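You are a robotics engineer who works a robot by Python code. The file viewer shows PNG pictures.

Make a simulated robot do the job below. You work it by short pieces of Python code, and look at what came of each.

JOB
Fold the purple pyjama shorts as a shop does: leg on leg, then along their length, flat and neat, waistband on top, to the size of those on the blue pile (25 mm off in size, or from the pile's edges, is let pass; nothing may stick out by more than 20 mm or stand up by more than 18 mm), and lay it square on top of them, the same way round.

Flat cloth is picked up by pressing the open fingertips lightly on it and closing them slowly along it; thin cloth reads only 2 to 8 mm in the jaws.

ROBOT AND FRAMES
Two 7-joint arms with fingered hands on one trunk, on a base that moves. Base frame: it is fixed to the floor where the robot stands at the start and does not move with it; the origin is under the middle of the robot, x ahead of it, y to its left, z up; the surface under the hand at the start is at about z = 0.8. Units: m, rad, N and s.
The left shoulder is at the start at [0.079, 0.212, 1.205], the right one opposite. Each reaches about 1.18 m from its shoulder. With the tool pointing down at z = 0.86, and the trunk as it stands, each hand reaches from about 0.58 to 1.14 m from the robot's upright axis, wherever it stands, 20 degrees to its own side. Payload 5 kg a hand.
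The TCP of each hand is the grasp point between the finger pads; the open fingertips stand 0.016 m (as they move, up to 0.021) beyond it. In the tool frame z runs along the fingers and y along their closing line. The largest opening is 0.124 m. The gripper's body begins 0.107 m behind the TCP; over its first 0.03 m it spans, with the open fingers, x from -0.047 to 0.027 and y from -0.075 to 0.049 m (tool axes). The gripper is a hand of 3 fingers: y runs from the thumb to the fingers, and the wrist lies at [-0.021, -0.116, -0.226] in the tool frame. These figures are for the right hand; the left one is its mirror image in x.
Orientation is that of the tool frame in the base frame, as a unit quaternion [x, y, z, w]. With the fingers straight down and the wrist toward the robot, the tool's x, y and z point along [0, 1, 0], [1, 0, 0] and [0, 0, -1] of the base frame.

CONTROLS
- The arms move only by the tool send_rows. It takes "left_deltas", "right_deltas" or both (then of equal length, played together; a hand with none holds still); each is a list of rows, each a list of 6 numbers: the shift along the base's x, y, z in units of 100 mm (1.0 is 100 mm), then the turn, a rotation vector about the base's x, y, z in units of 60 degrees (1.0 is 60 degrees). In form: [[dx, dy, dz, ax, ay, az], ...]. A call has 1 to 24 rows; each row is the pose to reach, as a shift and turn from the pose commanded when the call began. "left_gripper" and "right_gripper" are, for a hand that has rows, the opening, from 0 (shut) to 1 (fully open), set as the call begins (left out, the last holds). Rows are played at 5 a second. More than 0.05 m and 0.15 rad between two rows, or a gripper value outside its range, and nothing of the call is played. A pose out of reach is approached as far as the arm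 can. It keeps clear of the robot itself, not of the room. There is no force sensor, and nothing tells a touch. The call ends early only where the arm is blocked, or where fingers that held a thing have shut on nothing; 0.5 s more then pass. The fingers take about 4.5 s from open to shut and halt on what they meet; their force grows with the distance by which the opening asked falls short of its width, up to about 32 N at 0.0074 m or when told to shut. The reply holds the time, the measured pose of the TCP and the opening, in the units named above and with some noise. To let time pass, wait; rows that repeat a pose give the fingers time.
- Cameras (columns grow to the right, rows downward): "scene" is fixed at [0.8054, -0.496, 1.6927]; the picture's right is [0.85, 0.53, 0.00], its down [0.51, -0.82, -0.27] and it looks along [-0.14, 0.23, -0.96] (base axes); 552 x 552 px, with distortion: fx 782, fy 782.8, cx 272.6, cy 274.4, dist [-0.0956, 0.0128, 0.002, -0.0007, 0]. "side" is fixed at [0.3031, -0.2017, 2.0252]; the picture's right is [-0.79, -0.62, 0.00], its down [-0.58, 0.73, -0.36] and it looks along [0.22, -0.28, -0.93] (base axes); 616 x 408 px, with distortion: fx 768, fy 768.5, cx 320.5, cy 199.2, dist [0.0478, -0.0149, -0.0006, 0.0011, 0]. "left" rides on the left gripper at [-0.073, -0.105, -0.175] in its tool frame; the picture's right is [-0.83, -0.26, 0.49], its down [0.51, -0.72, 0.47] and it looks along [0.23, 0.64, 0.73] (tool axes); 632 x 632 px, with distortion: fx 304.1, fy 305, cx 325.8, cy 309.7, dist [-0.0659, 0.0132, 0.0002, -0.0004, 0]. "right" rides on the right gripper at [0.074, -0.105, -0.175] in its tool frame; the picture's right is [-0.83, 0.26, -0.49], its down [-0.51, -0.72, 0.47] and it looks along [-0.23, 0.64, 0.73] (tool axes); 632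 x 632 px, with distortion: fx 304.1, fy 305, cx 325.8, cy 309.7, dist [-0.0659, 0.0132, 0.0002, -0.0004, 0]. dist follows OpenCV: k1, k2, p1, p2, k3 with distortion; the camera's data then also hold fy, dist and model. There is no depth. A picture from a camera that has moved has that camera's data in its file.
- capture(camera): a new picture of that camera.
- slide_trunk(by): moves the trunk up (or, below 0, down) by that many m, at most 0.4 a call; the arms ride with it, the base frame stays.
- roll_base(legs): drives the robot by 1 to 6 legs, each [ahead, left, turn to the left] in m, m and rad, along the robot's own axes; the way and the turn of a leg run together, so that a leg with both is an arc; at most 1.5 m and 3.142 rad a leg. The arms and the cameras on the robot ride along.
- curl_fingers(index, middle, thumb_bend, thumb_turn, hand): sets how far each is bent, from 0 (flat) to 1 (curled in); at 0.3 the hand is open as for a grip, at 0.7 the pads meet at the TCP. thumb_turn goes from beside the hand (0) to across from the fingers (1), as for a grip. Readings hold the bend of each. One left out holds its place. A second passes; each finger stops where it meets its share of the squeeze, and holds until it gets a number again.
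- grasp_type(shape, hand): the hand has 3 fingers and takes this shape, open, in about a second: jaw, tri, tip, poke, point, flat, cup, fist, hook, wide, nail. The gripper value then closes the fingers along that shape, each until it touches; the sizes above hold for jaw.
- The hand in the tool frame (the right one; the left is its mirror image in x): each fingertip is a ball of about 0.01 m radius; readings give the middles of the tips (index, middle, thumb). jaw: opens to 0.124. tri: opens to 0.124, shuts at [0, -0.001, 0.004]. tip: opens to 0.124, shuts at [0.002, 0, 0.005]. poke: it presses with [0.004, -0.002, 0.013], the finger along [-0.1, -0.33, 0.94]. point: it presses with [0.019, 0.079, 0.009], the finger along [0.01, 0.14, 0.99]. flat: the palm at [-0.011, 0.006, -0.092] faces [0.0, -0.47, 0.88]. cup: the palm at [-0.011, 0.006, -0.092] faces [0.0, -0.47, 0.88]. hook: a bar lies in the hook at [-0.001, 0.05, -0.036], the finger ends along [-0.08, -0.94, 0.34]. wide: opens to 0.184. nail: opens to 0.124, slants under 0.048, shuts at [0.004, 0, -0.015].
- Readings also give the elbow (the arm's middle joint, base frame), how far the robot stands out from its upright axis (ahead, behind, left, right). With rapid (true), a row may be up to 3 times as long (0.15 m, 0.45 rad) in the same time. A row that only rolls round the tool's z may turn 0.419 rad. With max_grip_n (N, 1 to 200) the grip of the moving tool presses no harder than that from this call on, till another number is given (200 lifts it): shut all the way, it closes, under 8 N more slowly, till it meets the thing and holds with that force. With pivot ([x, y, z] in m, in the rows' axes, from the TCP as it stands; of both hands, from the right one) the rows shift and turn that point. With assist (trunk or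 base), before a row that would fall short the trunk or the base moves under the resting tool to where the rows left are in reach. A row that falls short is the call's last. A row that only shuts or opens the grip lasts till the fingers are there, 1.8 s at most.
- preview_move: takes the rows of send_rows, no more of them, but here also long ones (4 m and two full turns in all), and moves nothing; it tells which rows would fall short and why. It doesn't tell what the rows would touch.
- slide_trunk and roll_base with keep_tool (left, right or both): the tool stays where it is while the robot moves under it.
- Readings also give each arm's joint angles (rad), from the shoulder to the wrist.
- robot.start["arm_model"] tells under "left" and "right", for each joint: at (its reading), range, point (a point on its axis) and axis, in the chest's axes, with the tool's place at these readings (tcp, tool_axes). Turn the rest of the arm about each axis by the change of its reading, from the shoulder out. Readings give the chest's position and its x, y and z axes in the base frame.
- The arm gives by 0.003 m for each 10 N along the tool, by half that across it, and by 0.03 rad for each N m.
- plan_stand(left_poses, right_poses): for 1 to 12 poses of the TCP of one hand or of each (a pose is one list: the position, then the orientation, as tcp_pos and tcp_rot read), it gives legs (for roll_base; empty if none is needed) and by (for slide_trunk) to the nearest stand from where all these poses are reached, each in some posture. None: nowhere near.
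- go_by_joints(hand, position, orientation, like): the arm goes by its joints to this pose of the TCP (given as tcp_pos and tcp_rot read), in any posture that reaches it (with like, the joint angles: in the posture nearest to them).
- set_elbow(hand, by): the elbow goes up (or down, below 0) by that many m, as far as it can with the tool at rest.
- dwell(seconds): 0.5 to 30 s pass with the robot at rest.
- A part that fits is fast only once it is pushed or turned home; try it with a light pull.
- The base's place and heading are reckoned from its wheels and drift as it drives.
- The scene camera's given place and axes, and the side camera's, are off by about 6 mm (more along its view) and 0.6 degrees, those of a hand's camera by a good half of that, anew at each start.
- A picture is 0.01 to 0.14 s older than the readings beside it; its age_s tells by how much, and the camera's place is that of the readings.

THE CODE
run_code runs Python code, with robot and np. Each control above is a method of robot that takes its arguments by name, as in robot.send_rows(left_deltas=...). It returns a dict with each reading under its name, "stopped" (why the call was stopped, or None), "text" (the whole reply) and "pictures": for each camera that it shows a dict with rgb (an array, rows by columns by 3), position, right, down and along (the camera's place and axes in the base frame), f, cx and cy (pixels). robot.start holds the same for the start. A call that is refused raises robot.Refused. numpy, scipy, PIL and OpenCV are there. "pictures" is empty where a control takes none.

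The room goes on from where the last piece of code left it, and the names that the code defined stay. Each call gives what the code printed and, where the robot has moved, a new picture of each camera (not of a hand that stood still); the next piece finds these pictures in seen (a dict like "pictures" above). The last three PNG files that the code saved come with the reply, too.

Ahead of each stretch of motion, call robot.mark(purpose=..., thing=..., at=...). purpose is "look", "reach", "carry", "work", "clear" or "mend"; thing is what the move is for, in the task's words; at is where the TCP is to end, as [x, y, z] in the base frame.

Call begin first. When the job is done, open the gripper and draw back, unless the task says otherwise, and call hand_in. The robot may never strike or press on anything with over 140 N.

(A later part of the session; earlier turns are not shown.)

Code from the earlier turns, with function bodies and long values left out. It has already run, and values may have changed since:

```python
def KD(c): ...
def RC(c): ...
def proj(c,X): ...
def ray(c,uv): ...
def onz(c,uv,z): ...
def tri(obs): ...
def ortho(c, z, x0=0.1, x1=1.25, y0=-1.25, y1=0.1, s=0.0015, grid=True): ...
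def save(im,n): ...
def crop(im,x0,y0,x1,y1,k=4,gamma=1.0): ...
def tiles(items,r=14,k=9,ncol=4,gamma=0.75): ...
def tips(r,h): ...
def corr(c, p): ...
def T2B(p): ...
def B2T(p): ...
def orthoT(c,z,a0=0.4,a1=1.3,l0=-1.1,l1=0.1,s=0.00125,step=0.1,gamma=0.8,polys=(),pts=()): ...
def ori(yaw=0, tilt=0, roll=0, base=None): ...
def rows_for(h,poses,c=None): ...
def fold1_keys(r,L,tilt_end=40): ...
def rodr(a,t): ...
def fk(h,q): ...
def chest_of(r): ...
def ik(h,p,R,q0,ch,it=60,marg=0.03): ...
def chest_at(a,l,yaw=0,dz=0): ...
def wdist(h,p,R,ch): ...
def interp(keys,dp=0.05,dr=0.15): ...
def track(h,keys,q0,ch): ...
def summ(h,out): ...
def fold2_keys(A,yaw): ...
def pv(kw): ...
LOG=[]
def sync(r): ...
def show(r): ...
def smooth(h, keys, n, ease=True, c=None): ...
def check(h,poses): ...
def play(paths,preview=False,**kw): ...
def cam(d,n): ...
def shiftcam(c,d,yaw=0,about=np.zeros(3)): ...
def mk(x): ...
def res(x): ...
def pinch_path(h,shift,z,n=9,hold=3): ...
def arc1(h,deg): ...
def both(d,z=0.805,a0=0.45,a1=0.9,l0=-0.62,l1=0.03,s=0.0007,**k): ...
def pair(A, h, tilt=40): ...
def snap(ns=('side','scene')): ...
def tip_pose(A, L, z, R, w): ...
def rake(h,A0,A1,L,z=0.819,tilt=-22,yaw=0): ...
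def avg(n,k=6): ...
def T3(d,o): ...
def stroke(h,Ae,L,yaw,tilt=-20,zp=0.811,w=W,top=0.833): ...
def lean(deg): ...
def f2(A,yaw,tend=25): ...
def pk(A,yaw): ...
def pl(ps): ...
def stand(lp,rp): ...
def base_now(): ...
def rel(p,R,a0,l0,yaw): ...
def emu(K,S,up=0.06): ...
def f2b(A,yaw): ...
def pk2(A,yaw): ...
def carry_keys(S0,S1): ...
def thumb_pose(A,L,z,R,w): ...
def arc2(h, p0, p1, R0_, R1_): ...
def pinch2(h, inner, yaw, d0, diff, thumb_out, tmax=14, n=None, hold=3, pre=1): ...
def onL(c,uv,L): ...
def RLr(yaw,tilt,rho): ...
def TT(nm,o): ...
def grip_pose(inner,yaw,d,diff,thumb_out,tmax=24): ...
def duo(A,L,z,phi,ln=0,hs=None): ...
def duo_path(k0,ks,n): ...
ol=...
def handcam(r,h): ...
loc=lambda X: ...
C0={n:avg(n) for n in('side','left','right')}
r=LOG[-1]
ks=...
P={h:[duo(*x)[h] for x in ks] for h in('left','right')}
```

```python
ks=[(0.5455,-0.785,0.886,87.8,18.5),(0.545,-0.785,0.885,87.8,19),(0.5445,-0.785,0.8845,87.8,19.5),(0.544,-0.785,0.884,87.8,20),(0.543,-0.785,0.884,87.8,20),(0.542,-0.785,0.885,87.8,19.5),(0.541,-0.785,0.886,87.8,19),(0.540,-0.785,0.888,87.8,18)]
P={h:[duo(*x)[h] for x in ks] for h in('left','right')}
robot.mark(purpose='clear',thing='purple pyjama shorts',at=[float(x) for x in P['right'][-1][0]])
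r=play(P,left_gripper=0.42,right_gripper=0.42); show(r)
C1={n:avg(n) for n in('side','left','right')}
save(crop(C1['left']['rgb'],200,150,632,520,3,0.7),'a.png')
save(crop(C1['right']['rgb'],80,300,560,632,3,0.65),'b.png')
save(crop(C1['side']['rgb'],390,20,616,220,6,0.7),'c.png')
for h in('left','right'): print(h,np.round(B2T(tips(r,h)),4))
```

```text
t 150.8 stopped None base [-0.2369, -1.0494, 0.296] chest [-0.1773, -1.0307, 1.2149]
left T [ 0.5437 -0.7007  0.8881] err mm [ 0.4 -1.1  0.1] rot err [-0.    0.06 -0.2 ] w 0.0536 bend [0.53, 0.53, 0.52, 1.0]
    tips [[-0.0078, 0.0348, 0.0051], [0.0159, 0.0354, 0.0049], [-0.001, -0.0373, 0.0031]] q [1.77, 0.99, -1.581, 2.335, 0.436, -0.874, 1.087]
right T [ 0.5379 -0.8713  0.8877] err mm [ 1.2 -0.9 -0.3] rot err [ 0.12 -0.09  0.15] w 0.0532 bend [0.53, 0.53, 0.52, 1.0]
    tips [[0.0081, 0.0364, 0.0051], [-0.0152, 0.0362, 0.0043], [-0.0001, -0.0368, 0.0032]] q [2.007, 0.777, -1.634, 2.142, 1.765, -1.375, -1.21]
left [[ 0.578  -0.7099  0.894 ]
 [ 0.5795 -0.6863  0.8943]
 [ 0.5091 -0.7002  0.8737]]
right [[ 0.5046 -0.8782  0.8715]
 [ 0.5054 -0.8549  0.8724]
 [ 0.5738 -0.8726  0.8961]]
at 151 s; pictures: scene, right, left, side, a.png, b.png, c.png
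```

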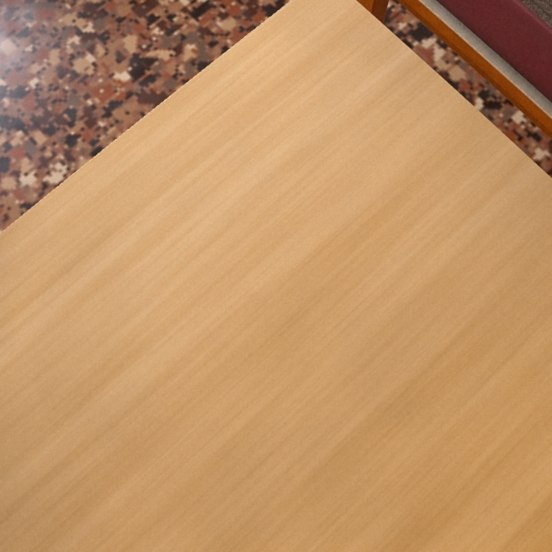

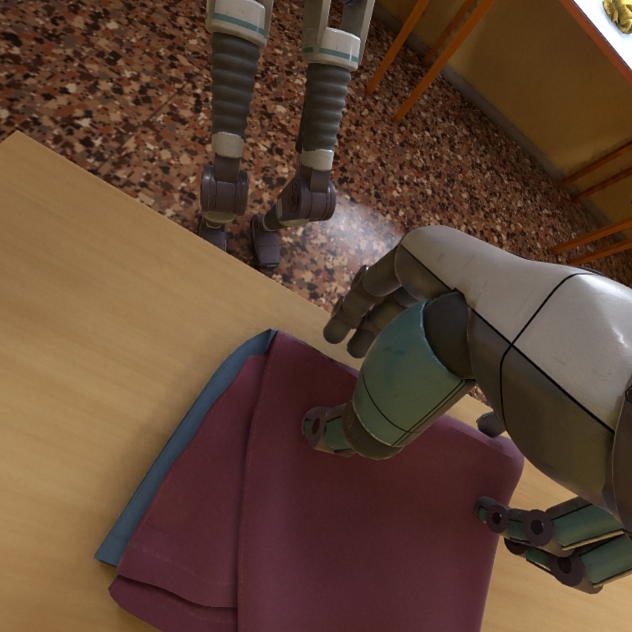

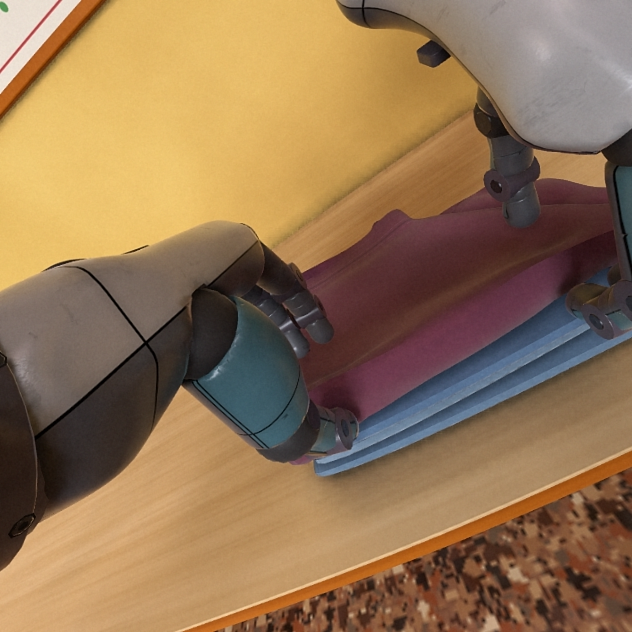

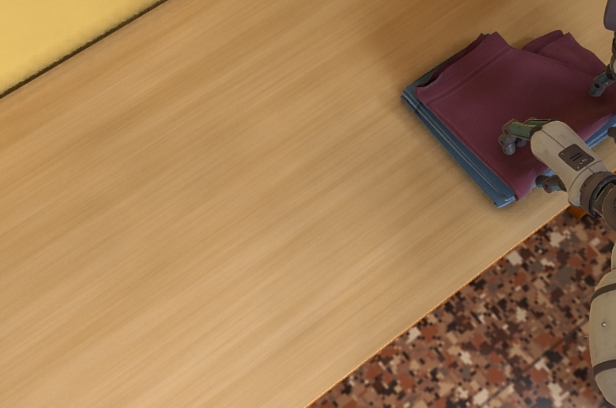

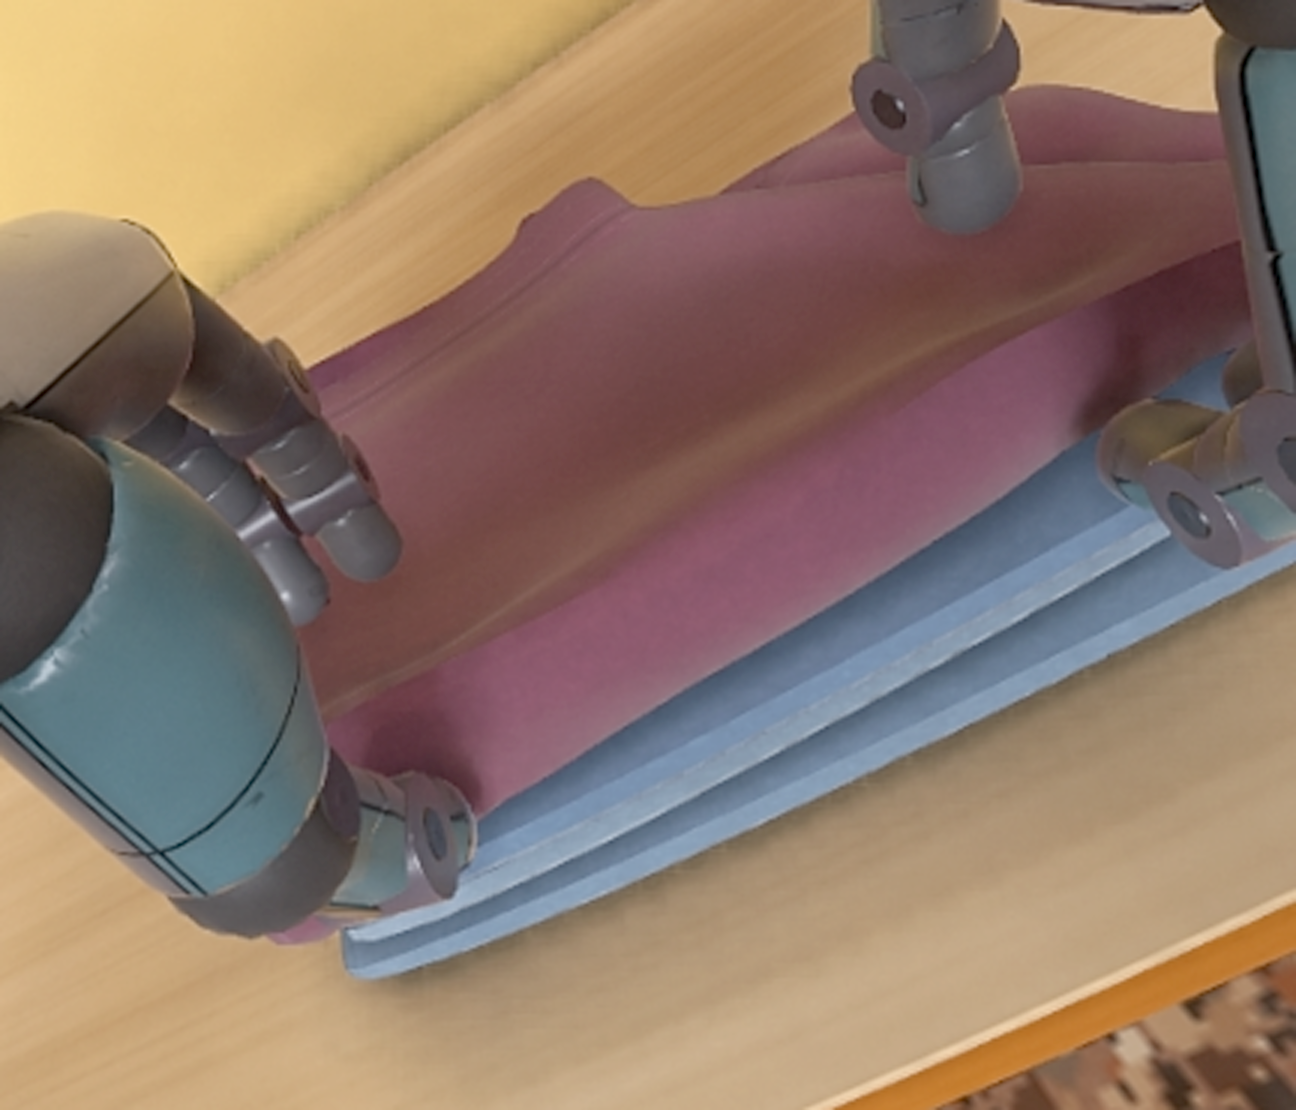

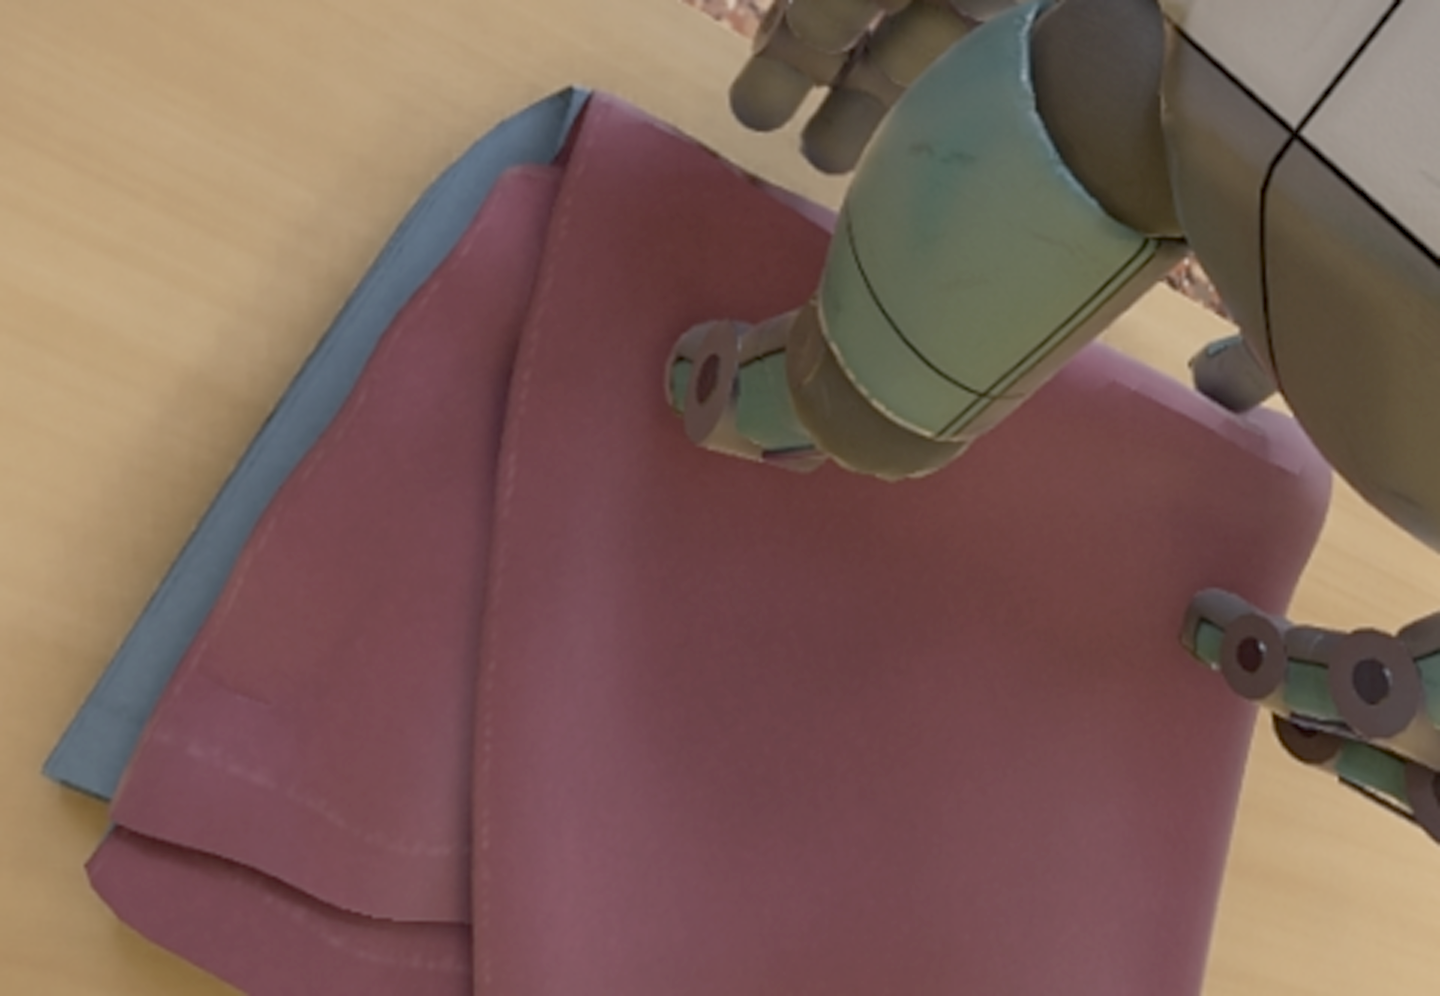

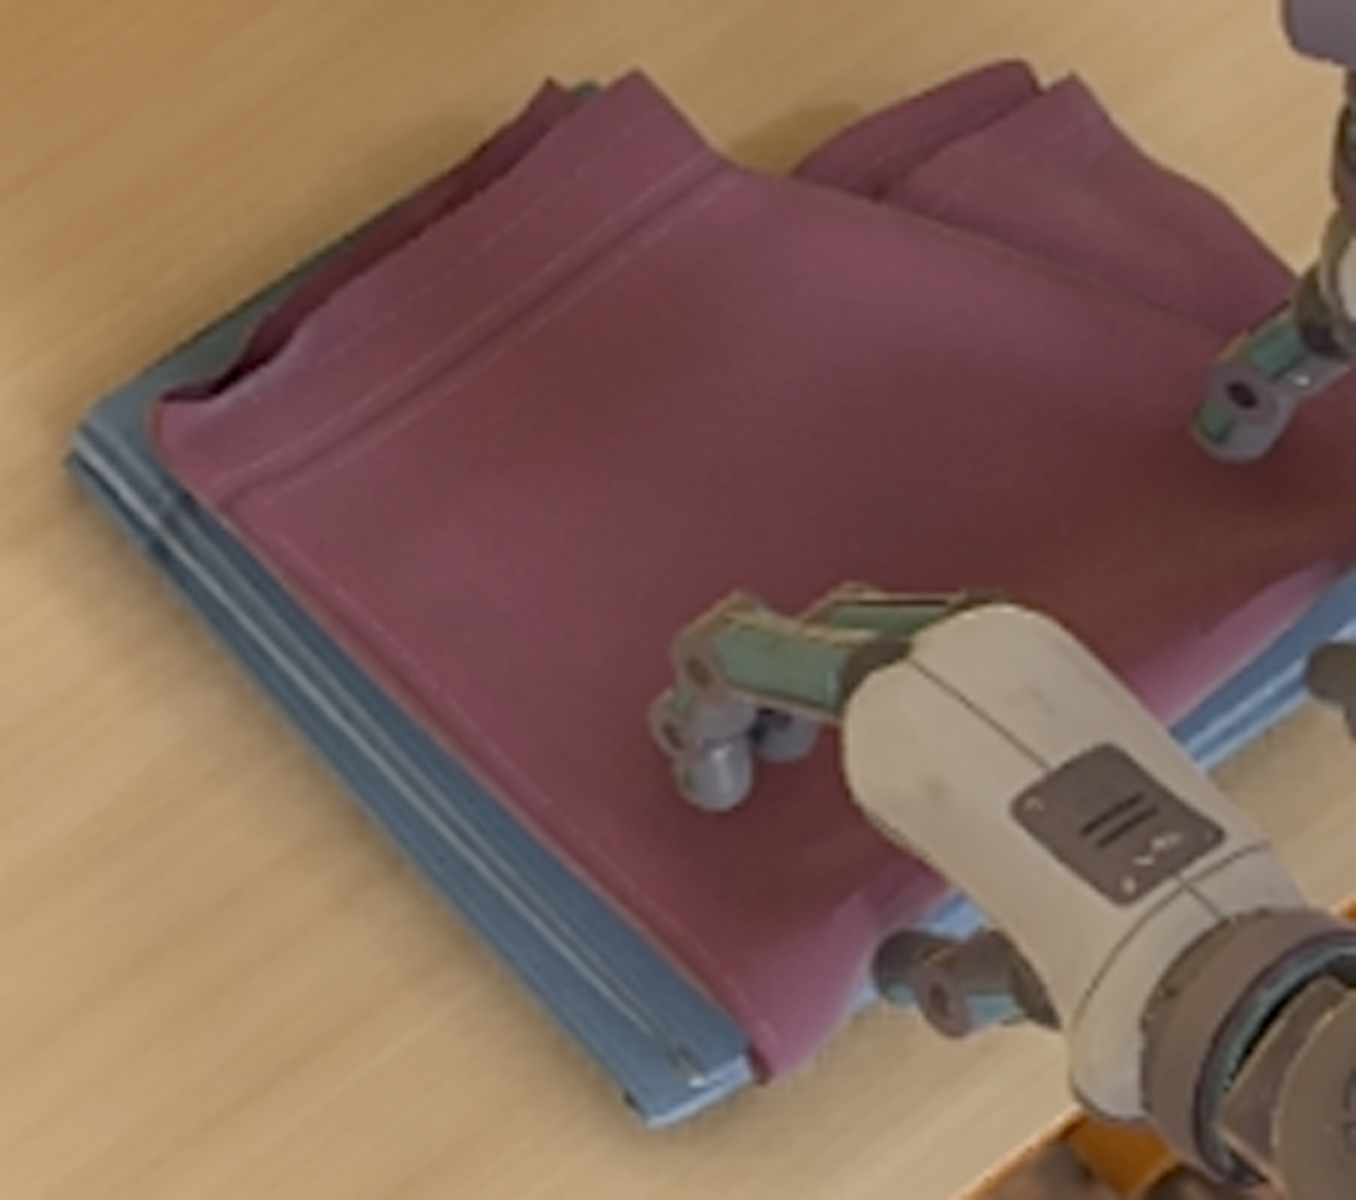

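```python
print(np.round(ol,3))
save(np.hstack([orthoT(cam(C1,'side'),0.86,0.46,0.84,-1.0,-0.6,0.0006,0.05,0.7,polys=[ol]),orthoT(cam(C1,'right'),0.86,0.46,0.84,-1.0,-0.6,0.0006,0.05,0.7,polys=[ol])]),'a.png')
# rays of the fold's silhouettes, cut with planes L=const
def cutL(c,uv,Ls=None):
    c=c; o=B2T(np.array(c['position'])); p=B2T(onz(c,uv,0.85)); d=p-o; return o,d/np.linalg.norm(d)
cl=cam(C1,'left'); cr=cam(C1,'right'); cs=cam(C1,'side')
for nm,c,uvs in [('left lower sil',cl,[(200+x/3,150+y/3) for x,y in[(490,805),(690,690),(880,580),(1040,465),(1200,360)]]),('left ridge',cl,[(200+x/3,150+y/3) for x,y in[(340,705),(500,630),(700,505),(900,385),(1100,295),(1230,245)]]),
   ('right sil',cr,[(80+x/3,300+y/3) for x,y in[(597,93),(720,155),(830,210),(1100,345),(1200,390),(1290,420)]]),('side sil',cs,[(390+x/6,20+y/6) for x,y in[(775,1082),(850,1000),(940,895),(1180,710),(1280,615),(1345,555)]])]:
    print(nm)
    for uv in uvs:
        print('  ',[np.round(B2T(onz(c,uv,z))[:2],3).tolist() for z in(0.845,0.86,0.875,0.89)])
```

```text
[[ 0.788 -0.64 ]
 [ 0.788 -0.842]
 [ 0.745 -0.843]
 [ 0.716 -0.86 ]
 [ 0.716 -0.941]
 [ 0.703 -0.958]
 [ 0.515 -0.925]
 [ 0.52  -0.64 ]]
left lower sil
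   [[0.528, -0.706], [0.517, -0.711], [0.505, -0.716], [0.493, -0.722]]
   [[0.53, -0.761], [0.518, -0.761], [0.506, -0.762], [0.494, -0.762]]
   [[0.531, -0.809], [0.519, -0.806], [0.507, -0.802], [0.495, -0.799]]
   [[0.537, -0.853], [0.524, -0.845], [0.512, -0.838], [0.499, -0.831]]
   [[0.54, -0.894], [0.527, -0.883], [0.514, -0.872], [0.501, -0.861]]
left ridge
   [[0.586, -0.669], [0.569, -0.677], [0.553, -0.685], [0.536, -0.694]]
   [[0.58, -0.723], [0.563, -0.727], [0.547, -0.731], [0.531, -0.734]]
   [[0.583, -0.788], [0.566, -0.786], [0.55, -0.785], [0.533, -0.783]]
   [[0.583, -0.848], [0.566, -0.842], [0.55, -0.835], [0.533, -0.828]]
   [[0.574, -0.898], [0.558, -0.887], [0.542, -0.876], [0.526, -0.864]]
   [[0.565, -0.925], [0.55, -0.912], [0.535, -0.898], [0.52, -0.885]]
right sil
   [[0.518, -0.913], [0.522, -0.916], [0.526, -0.918], [0.53, -0.92]]
   [[0.518, -0.874], [0.522, -0.879], [0.526, -0.883], [0.53, -0.888]]
   [[0.517, -0.836], [0.521, -0.843], [0.525, -0.85], [0.529, -0.857]]
   [[0.515, -0.727], [0.52, -0.741], [0.524, -0.755], [0.528, -0.768]]
   [[0.513, -0.68], [0.518, -0.697], [0.522, -0.713], [0.526, -0.73]]
   [[0.508, -0.634], [0.512, -0.653], [0.517, -0.673], [0.522, -0.692]]
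side sil
   [[0.511, -0.662], [0.509, -0.655], [0.507, -0.649], [0.504, -0.642]]
   [[0.517, -0.695], [0.514, -0.688], [0.512, -0.681], [0.51, -0.673]]
   [[0.525, -0.737], [0.523, -0.729], [0.521, -0.721], [0.518, -0.713]]
   [[0.527, -0.83], [0.525, -0.821], [0.522, -0.812], [0.52, -0.803]]
   [[0.532, -0.873], [0.529, -0.864], [0.527, -0.854], [0.525, -0.845]]
   [[0.535, -0.902], [0.532, -0.892], [0.53, -0.882], [0.527, -0.872]]
at 151 s; pictures: a.png
```

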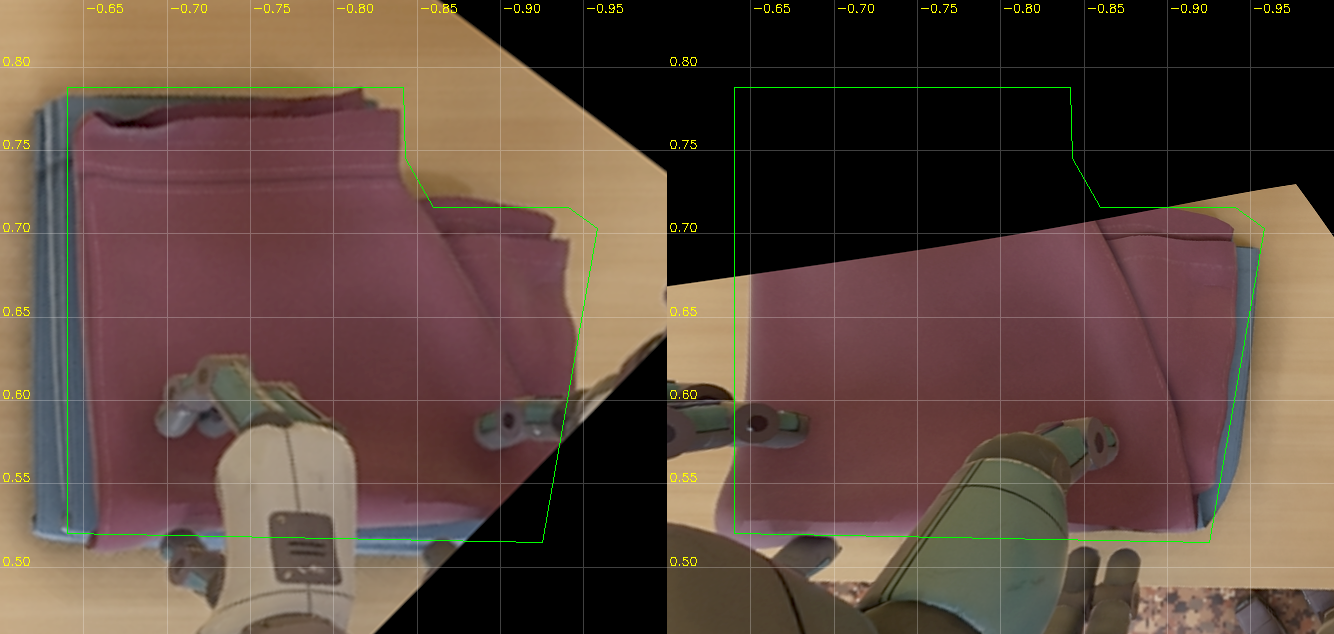

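```python
w=0.0535
RL=ori(-2.2,15); RR=ori(177.8,-15)
tl=thumb_pose(0.751,-0.672,0.895,RL,w); tr=tip_pose(0.756,-0.812,0.895,RR,w)
print(B2T(tl[0]),B2T(tr[0]))
kl=[(T2B([0.541,-0.70,0.915]),ori(-2.2,15)),(T2B([0.555,-0.698,0.948]),ori(-2.2,13)),(T2B([0.62,-0.69,0.957]),ori(-2.2,13)),(T2B([0.73,-0.677,0.94]),RL),tl]
kr=[(T2B([0.535,-0.87,0.915]),ori(177.8,-15)),(T2B([0.549,-0.866,0.948]),ori(177.8,-13)),(T2B([0.62,-0.85,0.957]),ori(177.8,-13)),(T2B([0.735,-0.824,0.94]),RR),tr]
P={'left':smooth('left',kl,16),'right':smooth('right',kr,16)}
play(P,True)
r=LOG[-1]
print([k for k in r.keys() if 'chest' in k or 'elbow' in k])
ch=(np.array(r['chest position']),np.array([r[k] for k in r if 'chest' in k and 'position' not in k]).reshape(3,3).T) 
print(ch, chest_at(0.048,-1.075,32))
for h in('left','right'):
    o=track(h,P[h],r[h+'_joint angles'],ch)
    for q,e,pts in o[::3]+[o[-1]]: print(h,np.round(q,2),round(e,4),'elbow',np.round(B2T(pts[3]),3),'wrist',np.round(B2T(pts[5]),3))
    print(B2T(np.array(r[h+'_elbow'])) if h+'_elbow' in r else '')
```

```text
[ 0.78659535 -0.67336744  0.90868589] [ 0.79037151 -0.81332042  0.90939299]
{'left': array([0.025, 0.029]), 'right': array([0.026, 0.03 ])} every row is in reach
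['left_elbow', 'right_elbow', 'chest position', 'chest axes']
(array([-0.1773, -1.0307,  1.2149]), array([[ 8.301e-01, -2.944e-01,  4.736e-01],
       [ 2.558e-01,  9.557e-01,  1.456e-01],
       [-4.955e-01,  3.000e-04,  8.686e-01]])) (array([-0.17865025, -1.03194993,  1.2149    ]), array([[ 0.83203167, -0.2874563 ,  0.47440948],
       [ 0.24972587,  0.95779376,  0.14232967],
       [-0.4953    ,  0.        ,  0.8687    ]]))
left [ 1.79  0.99 -1.58  2.34  0.47 -0.89  1.08] 0.0 elbow [ 0.033 -0.382  1.119] wrist [ 0.366 -0.672  1.077]
left [ 1.94  0.95 -1.56  2.31  0.73 -0.96  0.99] 0.0 elbow [ 0.061 -0.379  1.159] wrist [ 0.395 -0.67   1.143]
left [ 1.96  0.84 -1.56  2.15  0.79 -0.93  0.94] 0.0 elbow [ 0.113 -0.388  1.163] wrist [ 0.462 -0.662  1.15 ]
left [ 1.96  0.74 -1.56  1.99  0.79 -0.87  0.9 ] 0.0 elbow [ 0.16  -0.402  1.156] wrist [ 0.525 -0.653  1.139]
left [ 1.94  0.64 -1.57  1.81  0.8  -0.81  0.86] 0.0 elbow [ 0.204 -0.422  1.146] wrist [ 0.585 -0.647  1.118]
left [ 1.92  0.58 -1.58  1.71  0.8  -0.76  0.83] 0.0 elbow [ 0.229 -0.436  1.136] wrist [ 0.617 -0.646  1.097]
left [ 1.92  0.58 -1.58  1.71  0.8  -0.76  0.83] 0.0 elbow [ 0.229 -0.436  1.136] wrist [ 0.617 -0.646  1.097]
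[ 0.03219861 -0.38297736  1.113     ]
right [ 2.01  0.78 -1.62  2.14  1.79 -1.38 -1.21] 0.0001 elbow [ 0.704 -1.276  1.175] wrist [ 0.581 -0.851  1.146]
right [ 2.06  0.79 -1.56  2.07  1.95 -1.45 -1.28] 0.0 elbow [ 0.704 -1.28   1.195] wrist [ 0.616 -0.846  1.195]
right [ 2.07  0.77 -1.55  1.9   1.97 -1.52 -1.42] 0.0 elbow [ 0.705 -1.273  1.198] wrist [ 0.686 -0.83   1.203]
right [ 2.07  0.73 -1.56  1.72  1.95 -1.56 -1.55] 0.0 elbow [ 0.707 -1.255  1.196] wrist [ 0.749 -0.814  1.197]
right [ 2.05  0.68 -1.57  1.54  1.92 -1.59 -1.68] 0.0 elbow [ 0.708 -1.231  1.19 ] wrist [ 0.811 -0.8    1.179]
right [ 2.03  0.65 -1.58  1.42  1.91 -1.6  -1.77] 0.0001 elbow [ 0.708 -1.215  1.18 ] wrist [ 0.845 -0.794  1.157]
right [ 2.03  0.65 -1.58  1.42  1.91 -1.6  -1.77] 0.0001 elbow [ 0.708 -1.215  1.18 ] wrist [ 0.845 -0.794  1.157]
[ 0.70361933 -1.27554233  1.173     ]
at 151 s; pictures: scene, side
```

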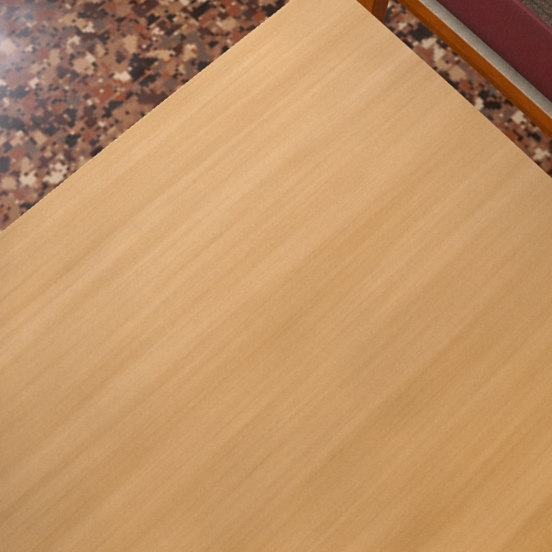

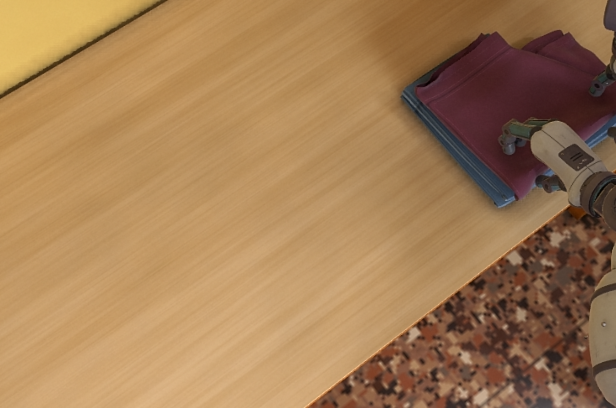

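```python
robot.mark(purpose='reach',thing='waistband of the purple pyjama shorts',at=[float(x) for x in tr[0]])
r=play(P); show(r)
C2={n:avg(n) for n in('side','left','right')}
save(crop(C2['left']['rgb'],132,132,632,632,2.4,0.7),'a.png')
save(crop(C2['right']['rgb'],100,60,632,560,2.4,0.65),'b.png')
save(crop(C2['side']['rgb'],390,10,616,220,6,0.7),'c.png')
for h in('left','right'): print(h,np.round(B2T(tips(r,h)),4), np.round(B2T(np.array(C2[h]['position'])),3))
```

```text
t 154.5 stopped None base [-0.2369, -1.0494, 0.296] chest [-0.1775, -1.0303, 1.215]
left T [ 0.7864 -0.6731  0.9084] err mm [-0.2  0.2 -0.3] rot err [ 0.1  -0.03 -0.04] w 0.0532 bend [0.53, 0.53, 0.52, 1.0]
    tips [[-0.0078, 0.0348, 0.0051], [0.0159, 0.0354, 0.0049], [-0.001, -0.0373, 0.0031]] q [1.932, 0.574, -1.59, 1.71, 0.796, -0.759, 0.838]
right T [ 0.7907 -0.8142  0.9091] err mm [ 0.3 -0.9 -0.3] rot err [-0.3  -0.01 -0.19] w 0.0532 bend [0.53, 0.53, 0.52, 1.0]
    tips [[0.0081, 0.0364, 0.0051], [-0.0152, 0.0362, 0.0043], [-0.0001, -0.0368, 0.0032]] q [2.033, 0.649, -1.587, 1.417, 1.911, -1.595, -1.77]
left [[ 0.821  -0.6823  0.9125]
 [ 0.8225 -0.6587  0.9129]
 [ 0.7512 -0.6727  0.8957]] [ 0.637 -0.74   1.049]
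right [[ 0.7565 -0.821   0.8948]
 [ 0.7575 -0.7977  0.8955]
 [ 0.827  -0.8156  0.9155]] [ 0.845 -0.889  1.106]
at 155 s; pictures: scene, right, left, side, a.png, b.png, c.png
```

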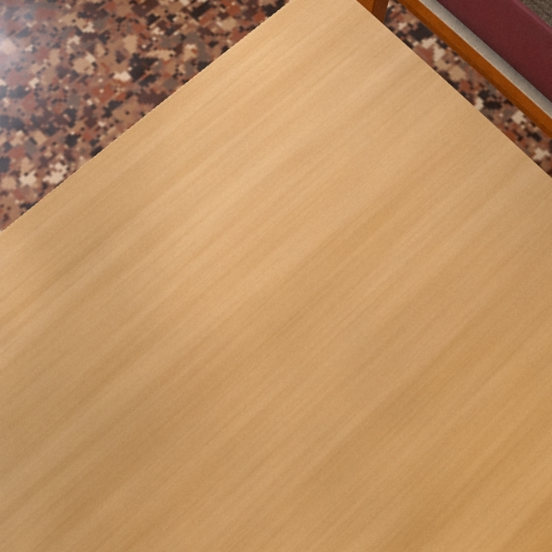

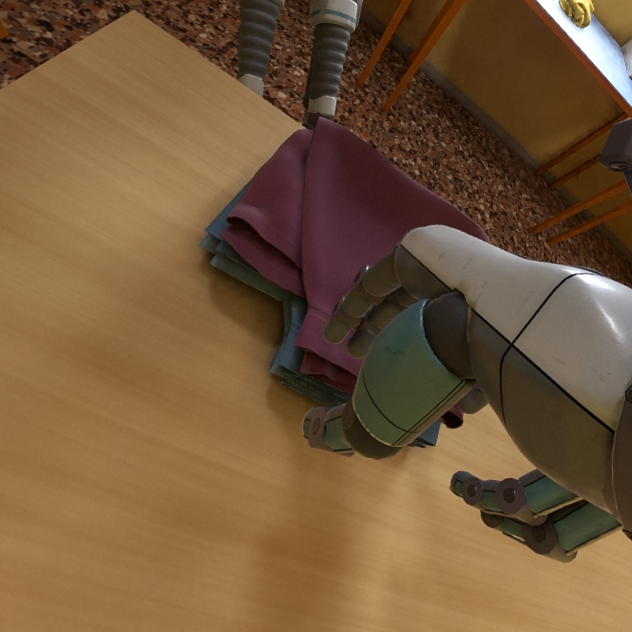

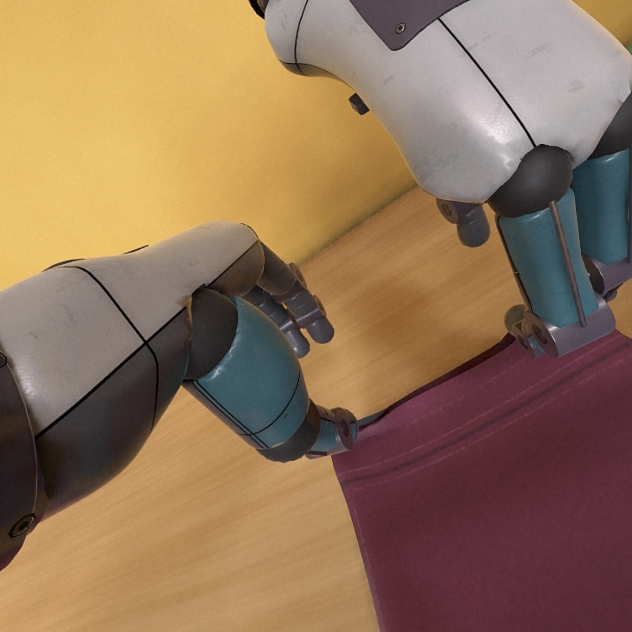

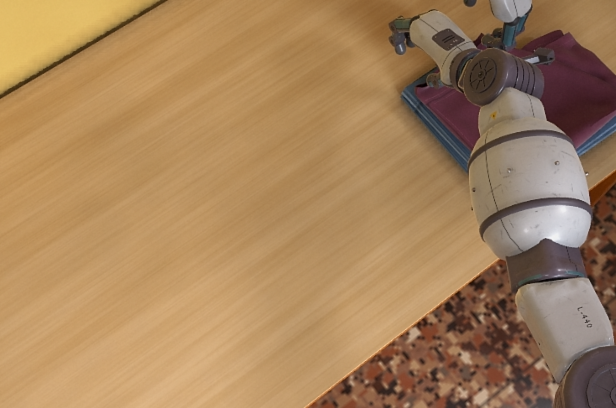

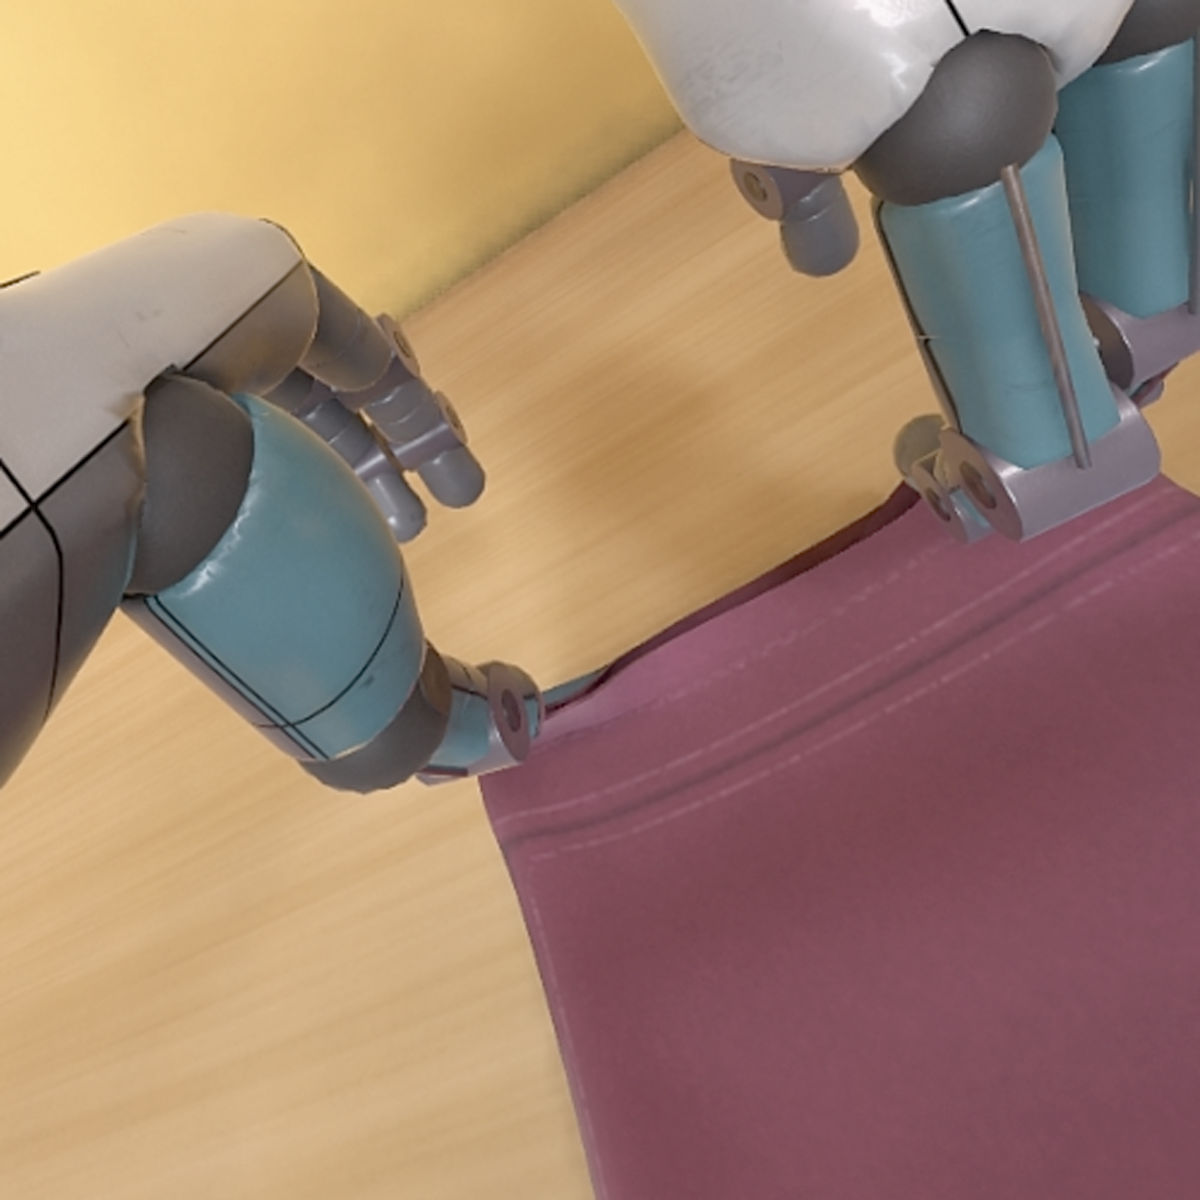

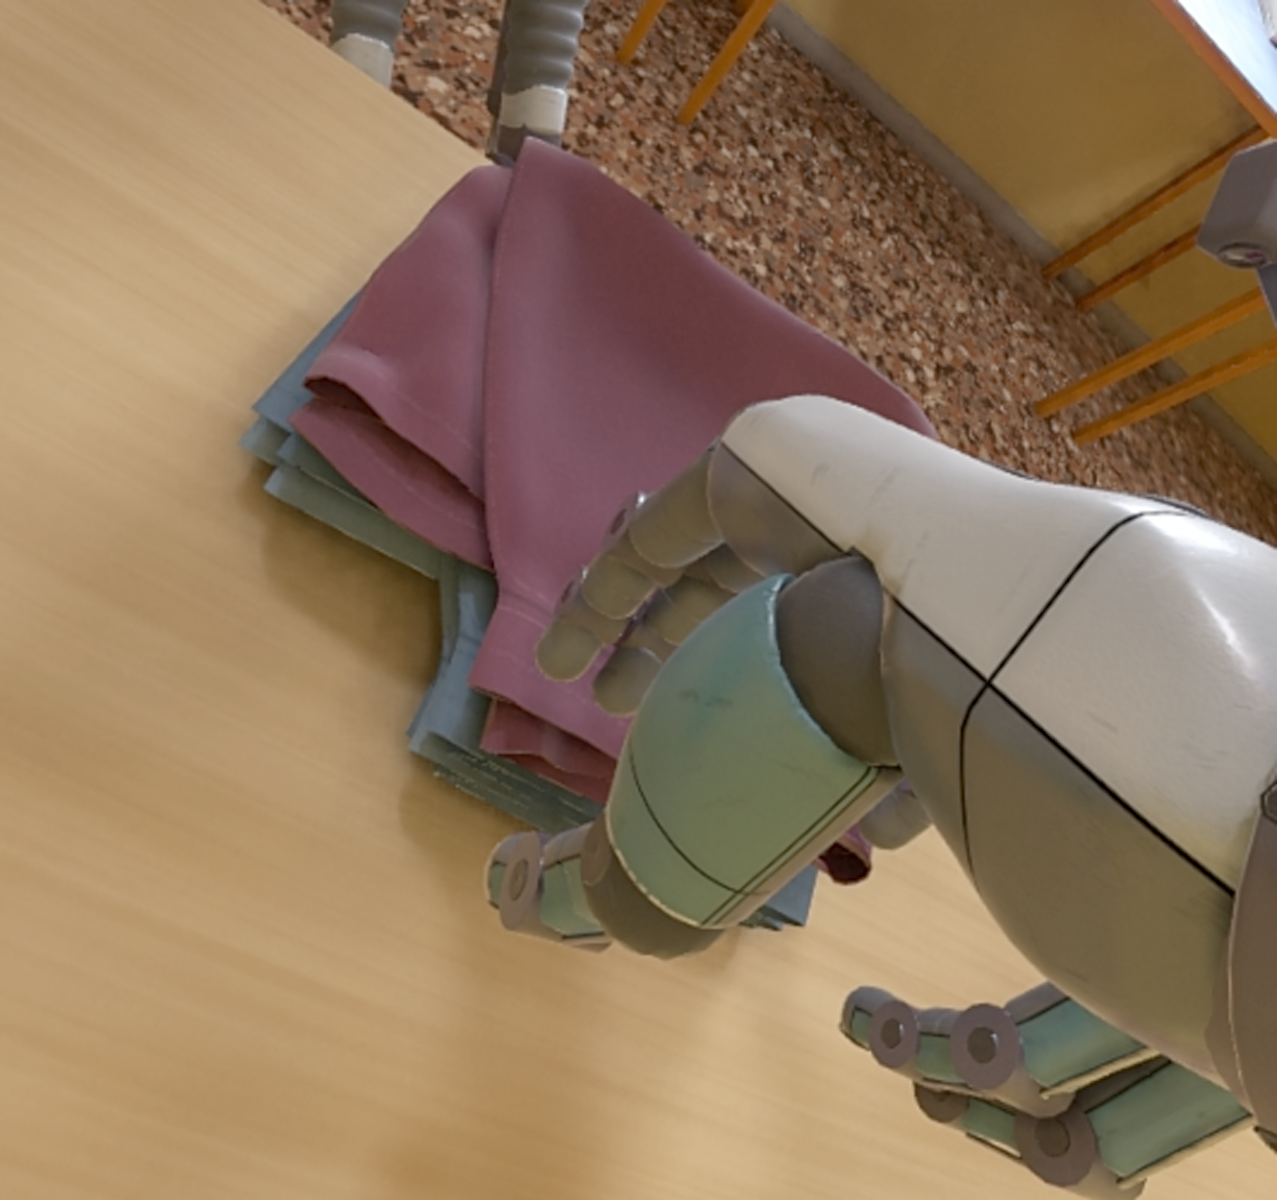

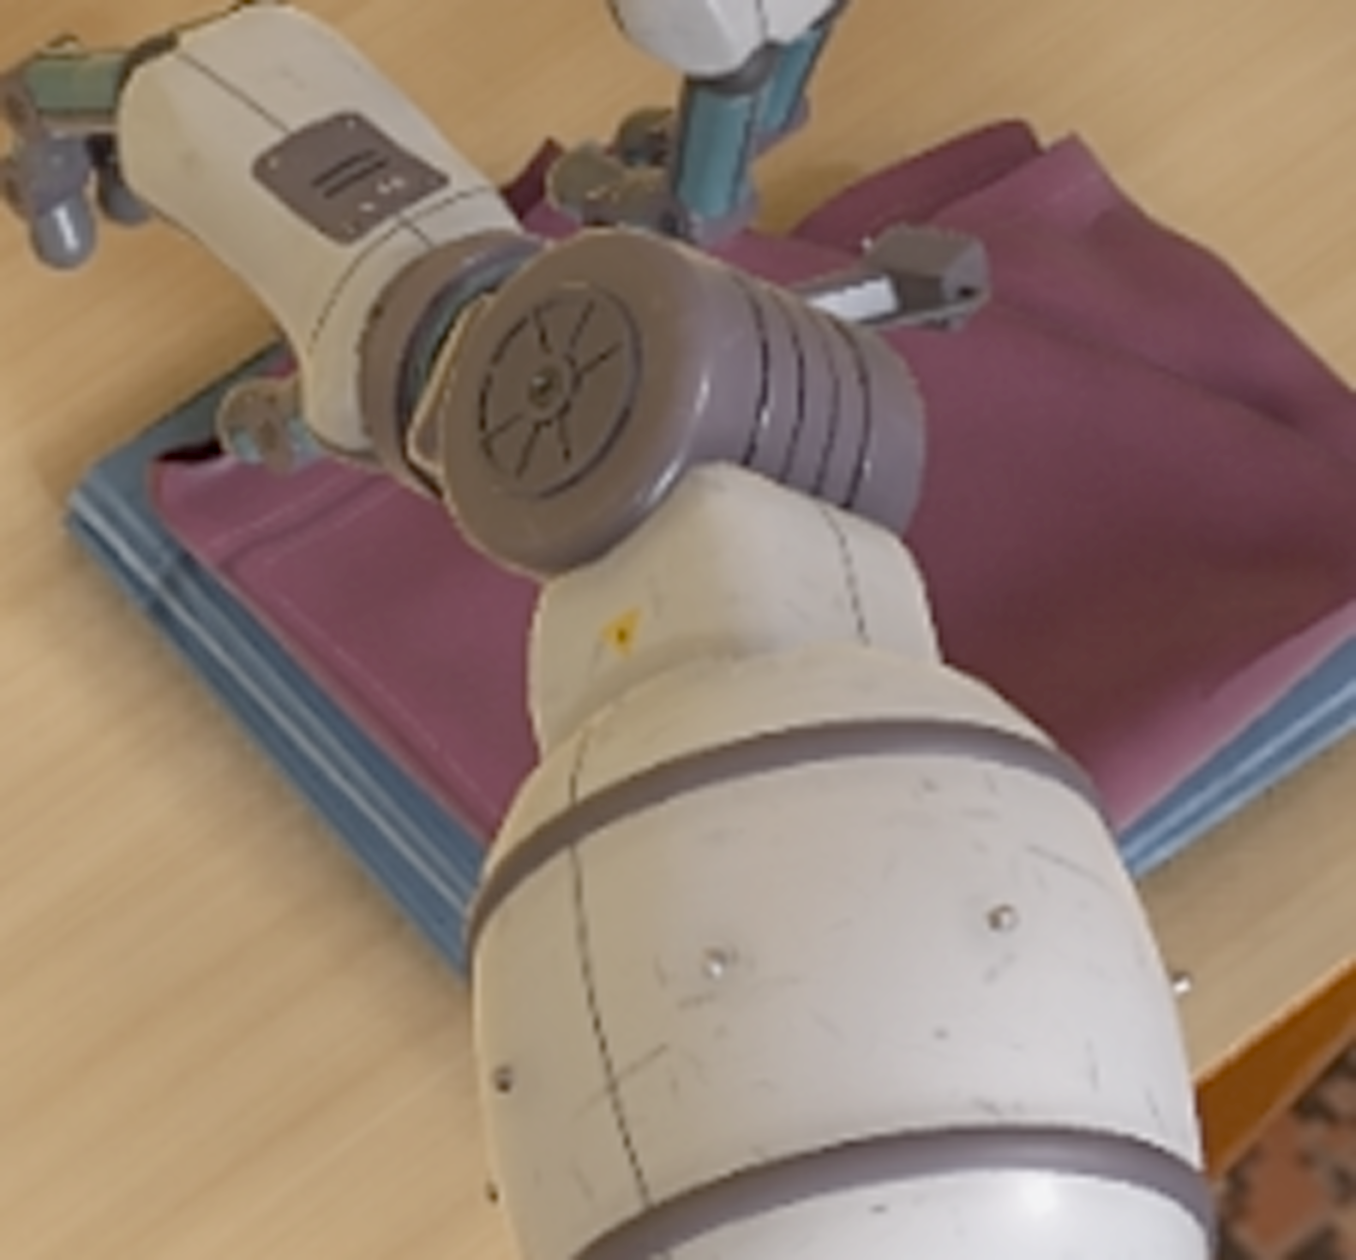

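```python
save(crop(C2['right']['rgb'],190,100,370,410,4,0.6),'a.png')
save(np.hstack([crop(C2['right']['rgb'],400,380,500,460,8,0.5),crop(C2['left']['rgb'],320,390,420,470,8,0.6)]),'b.png')
save(np.hstack([crop(C1['side']['rgb'],400,60,460,120,12,0.6),crop(C1['side']['rgb'],465,20,525,80,12,0.6)]),'c.png')
```

```text
at 155 s; pictures: a.png, b.png, c.png
```

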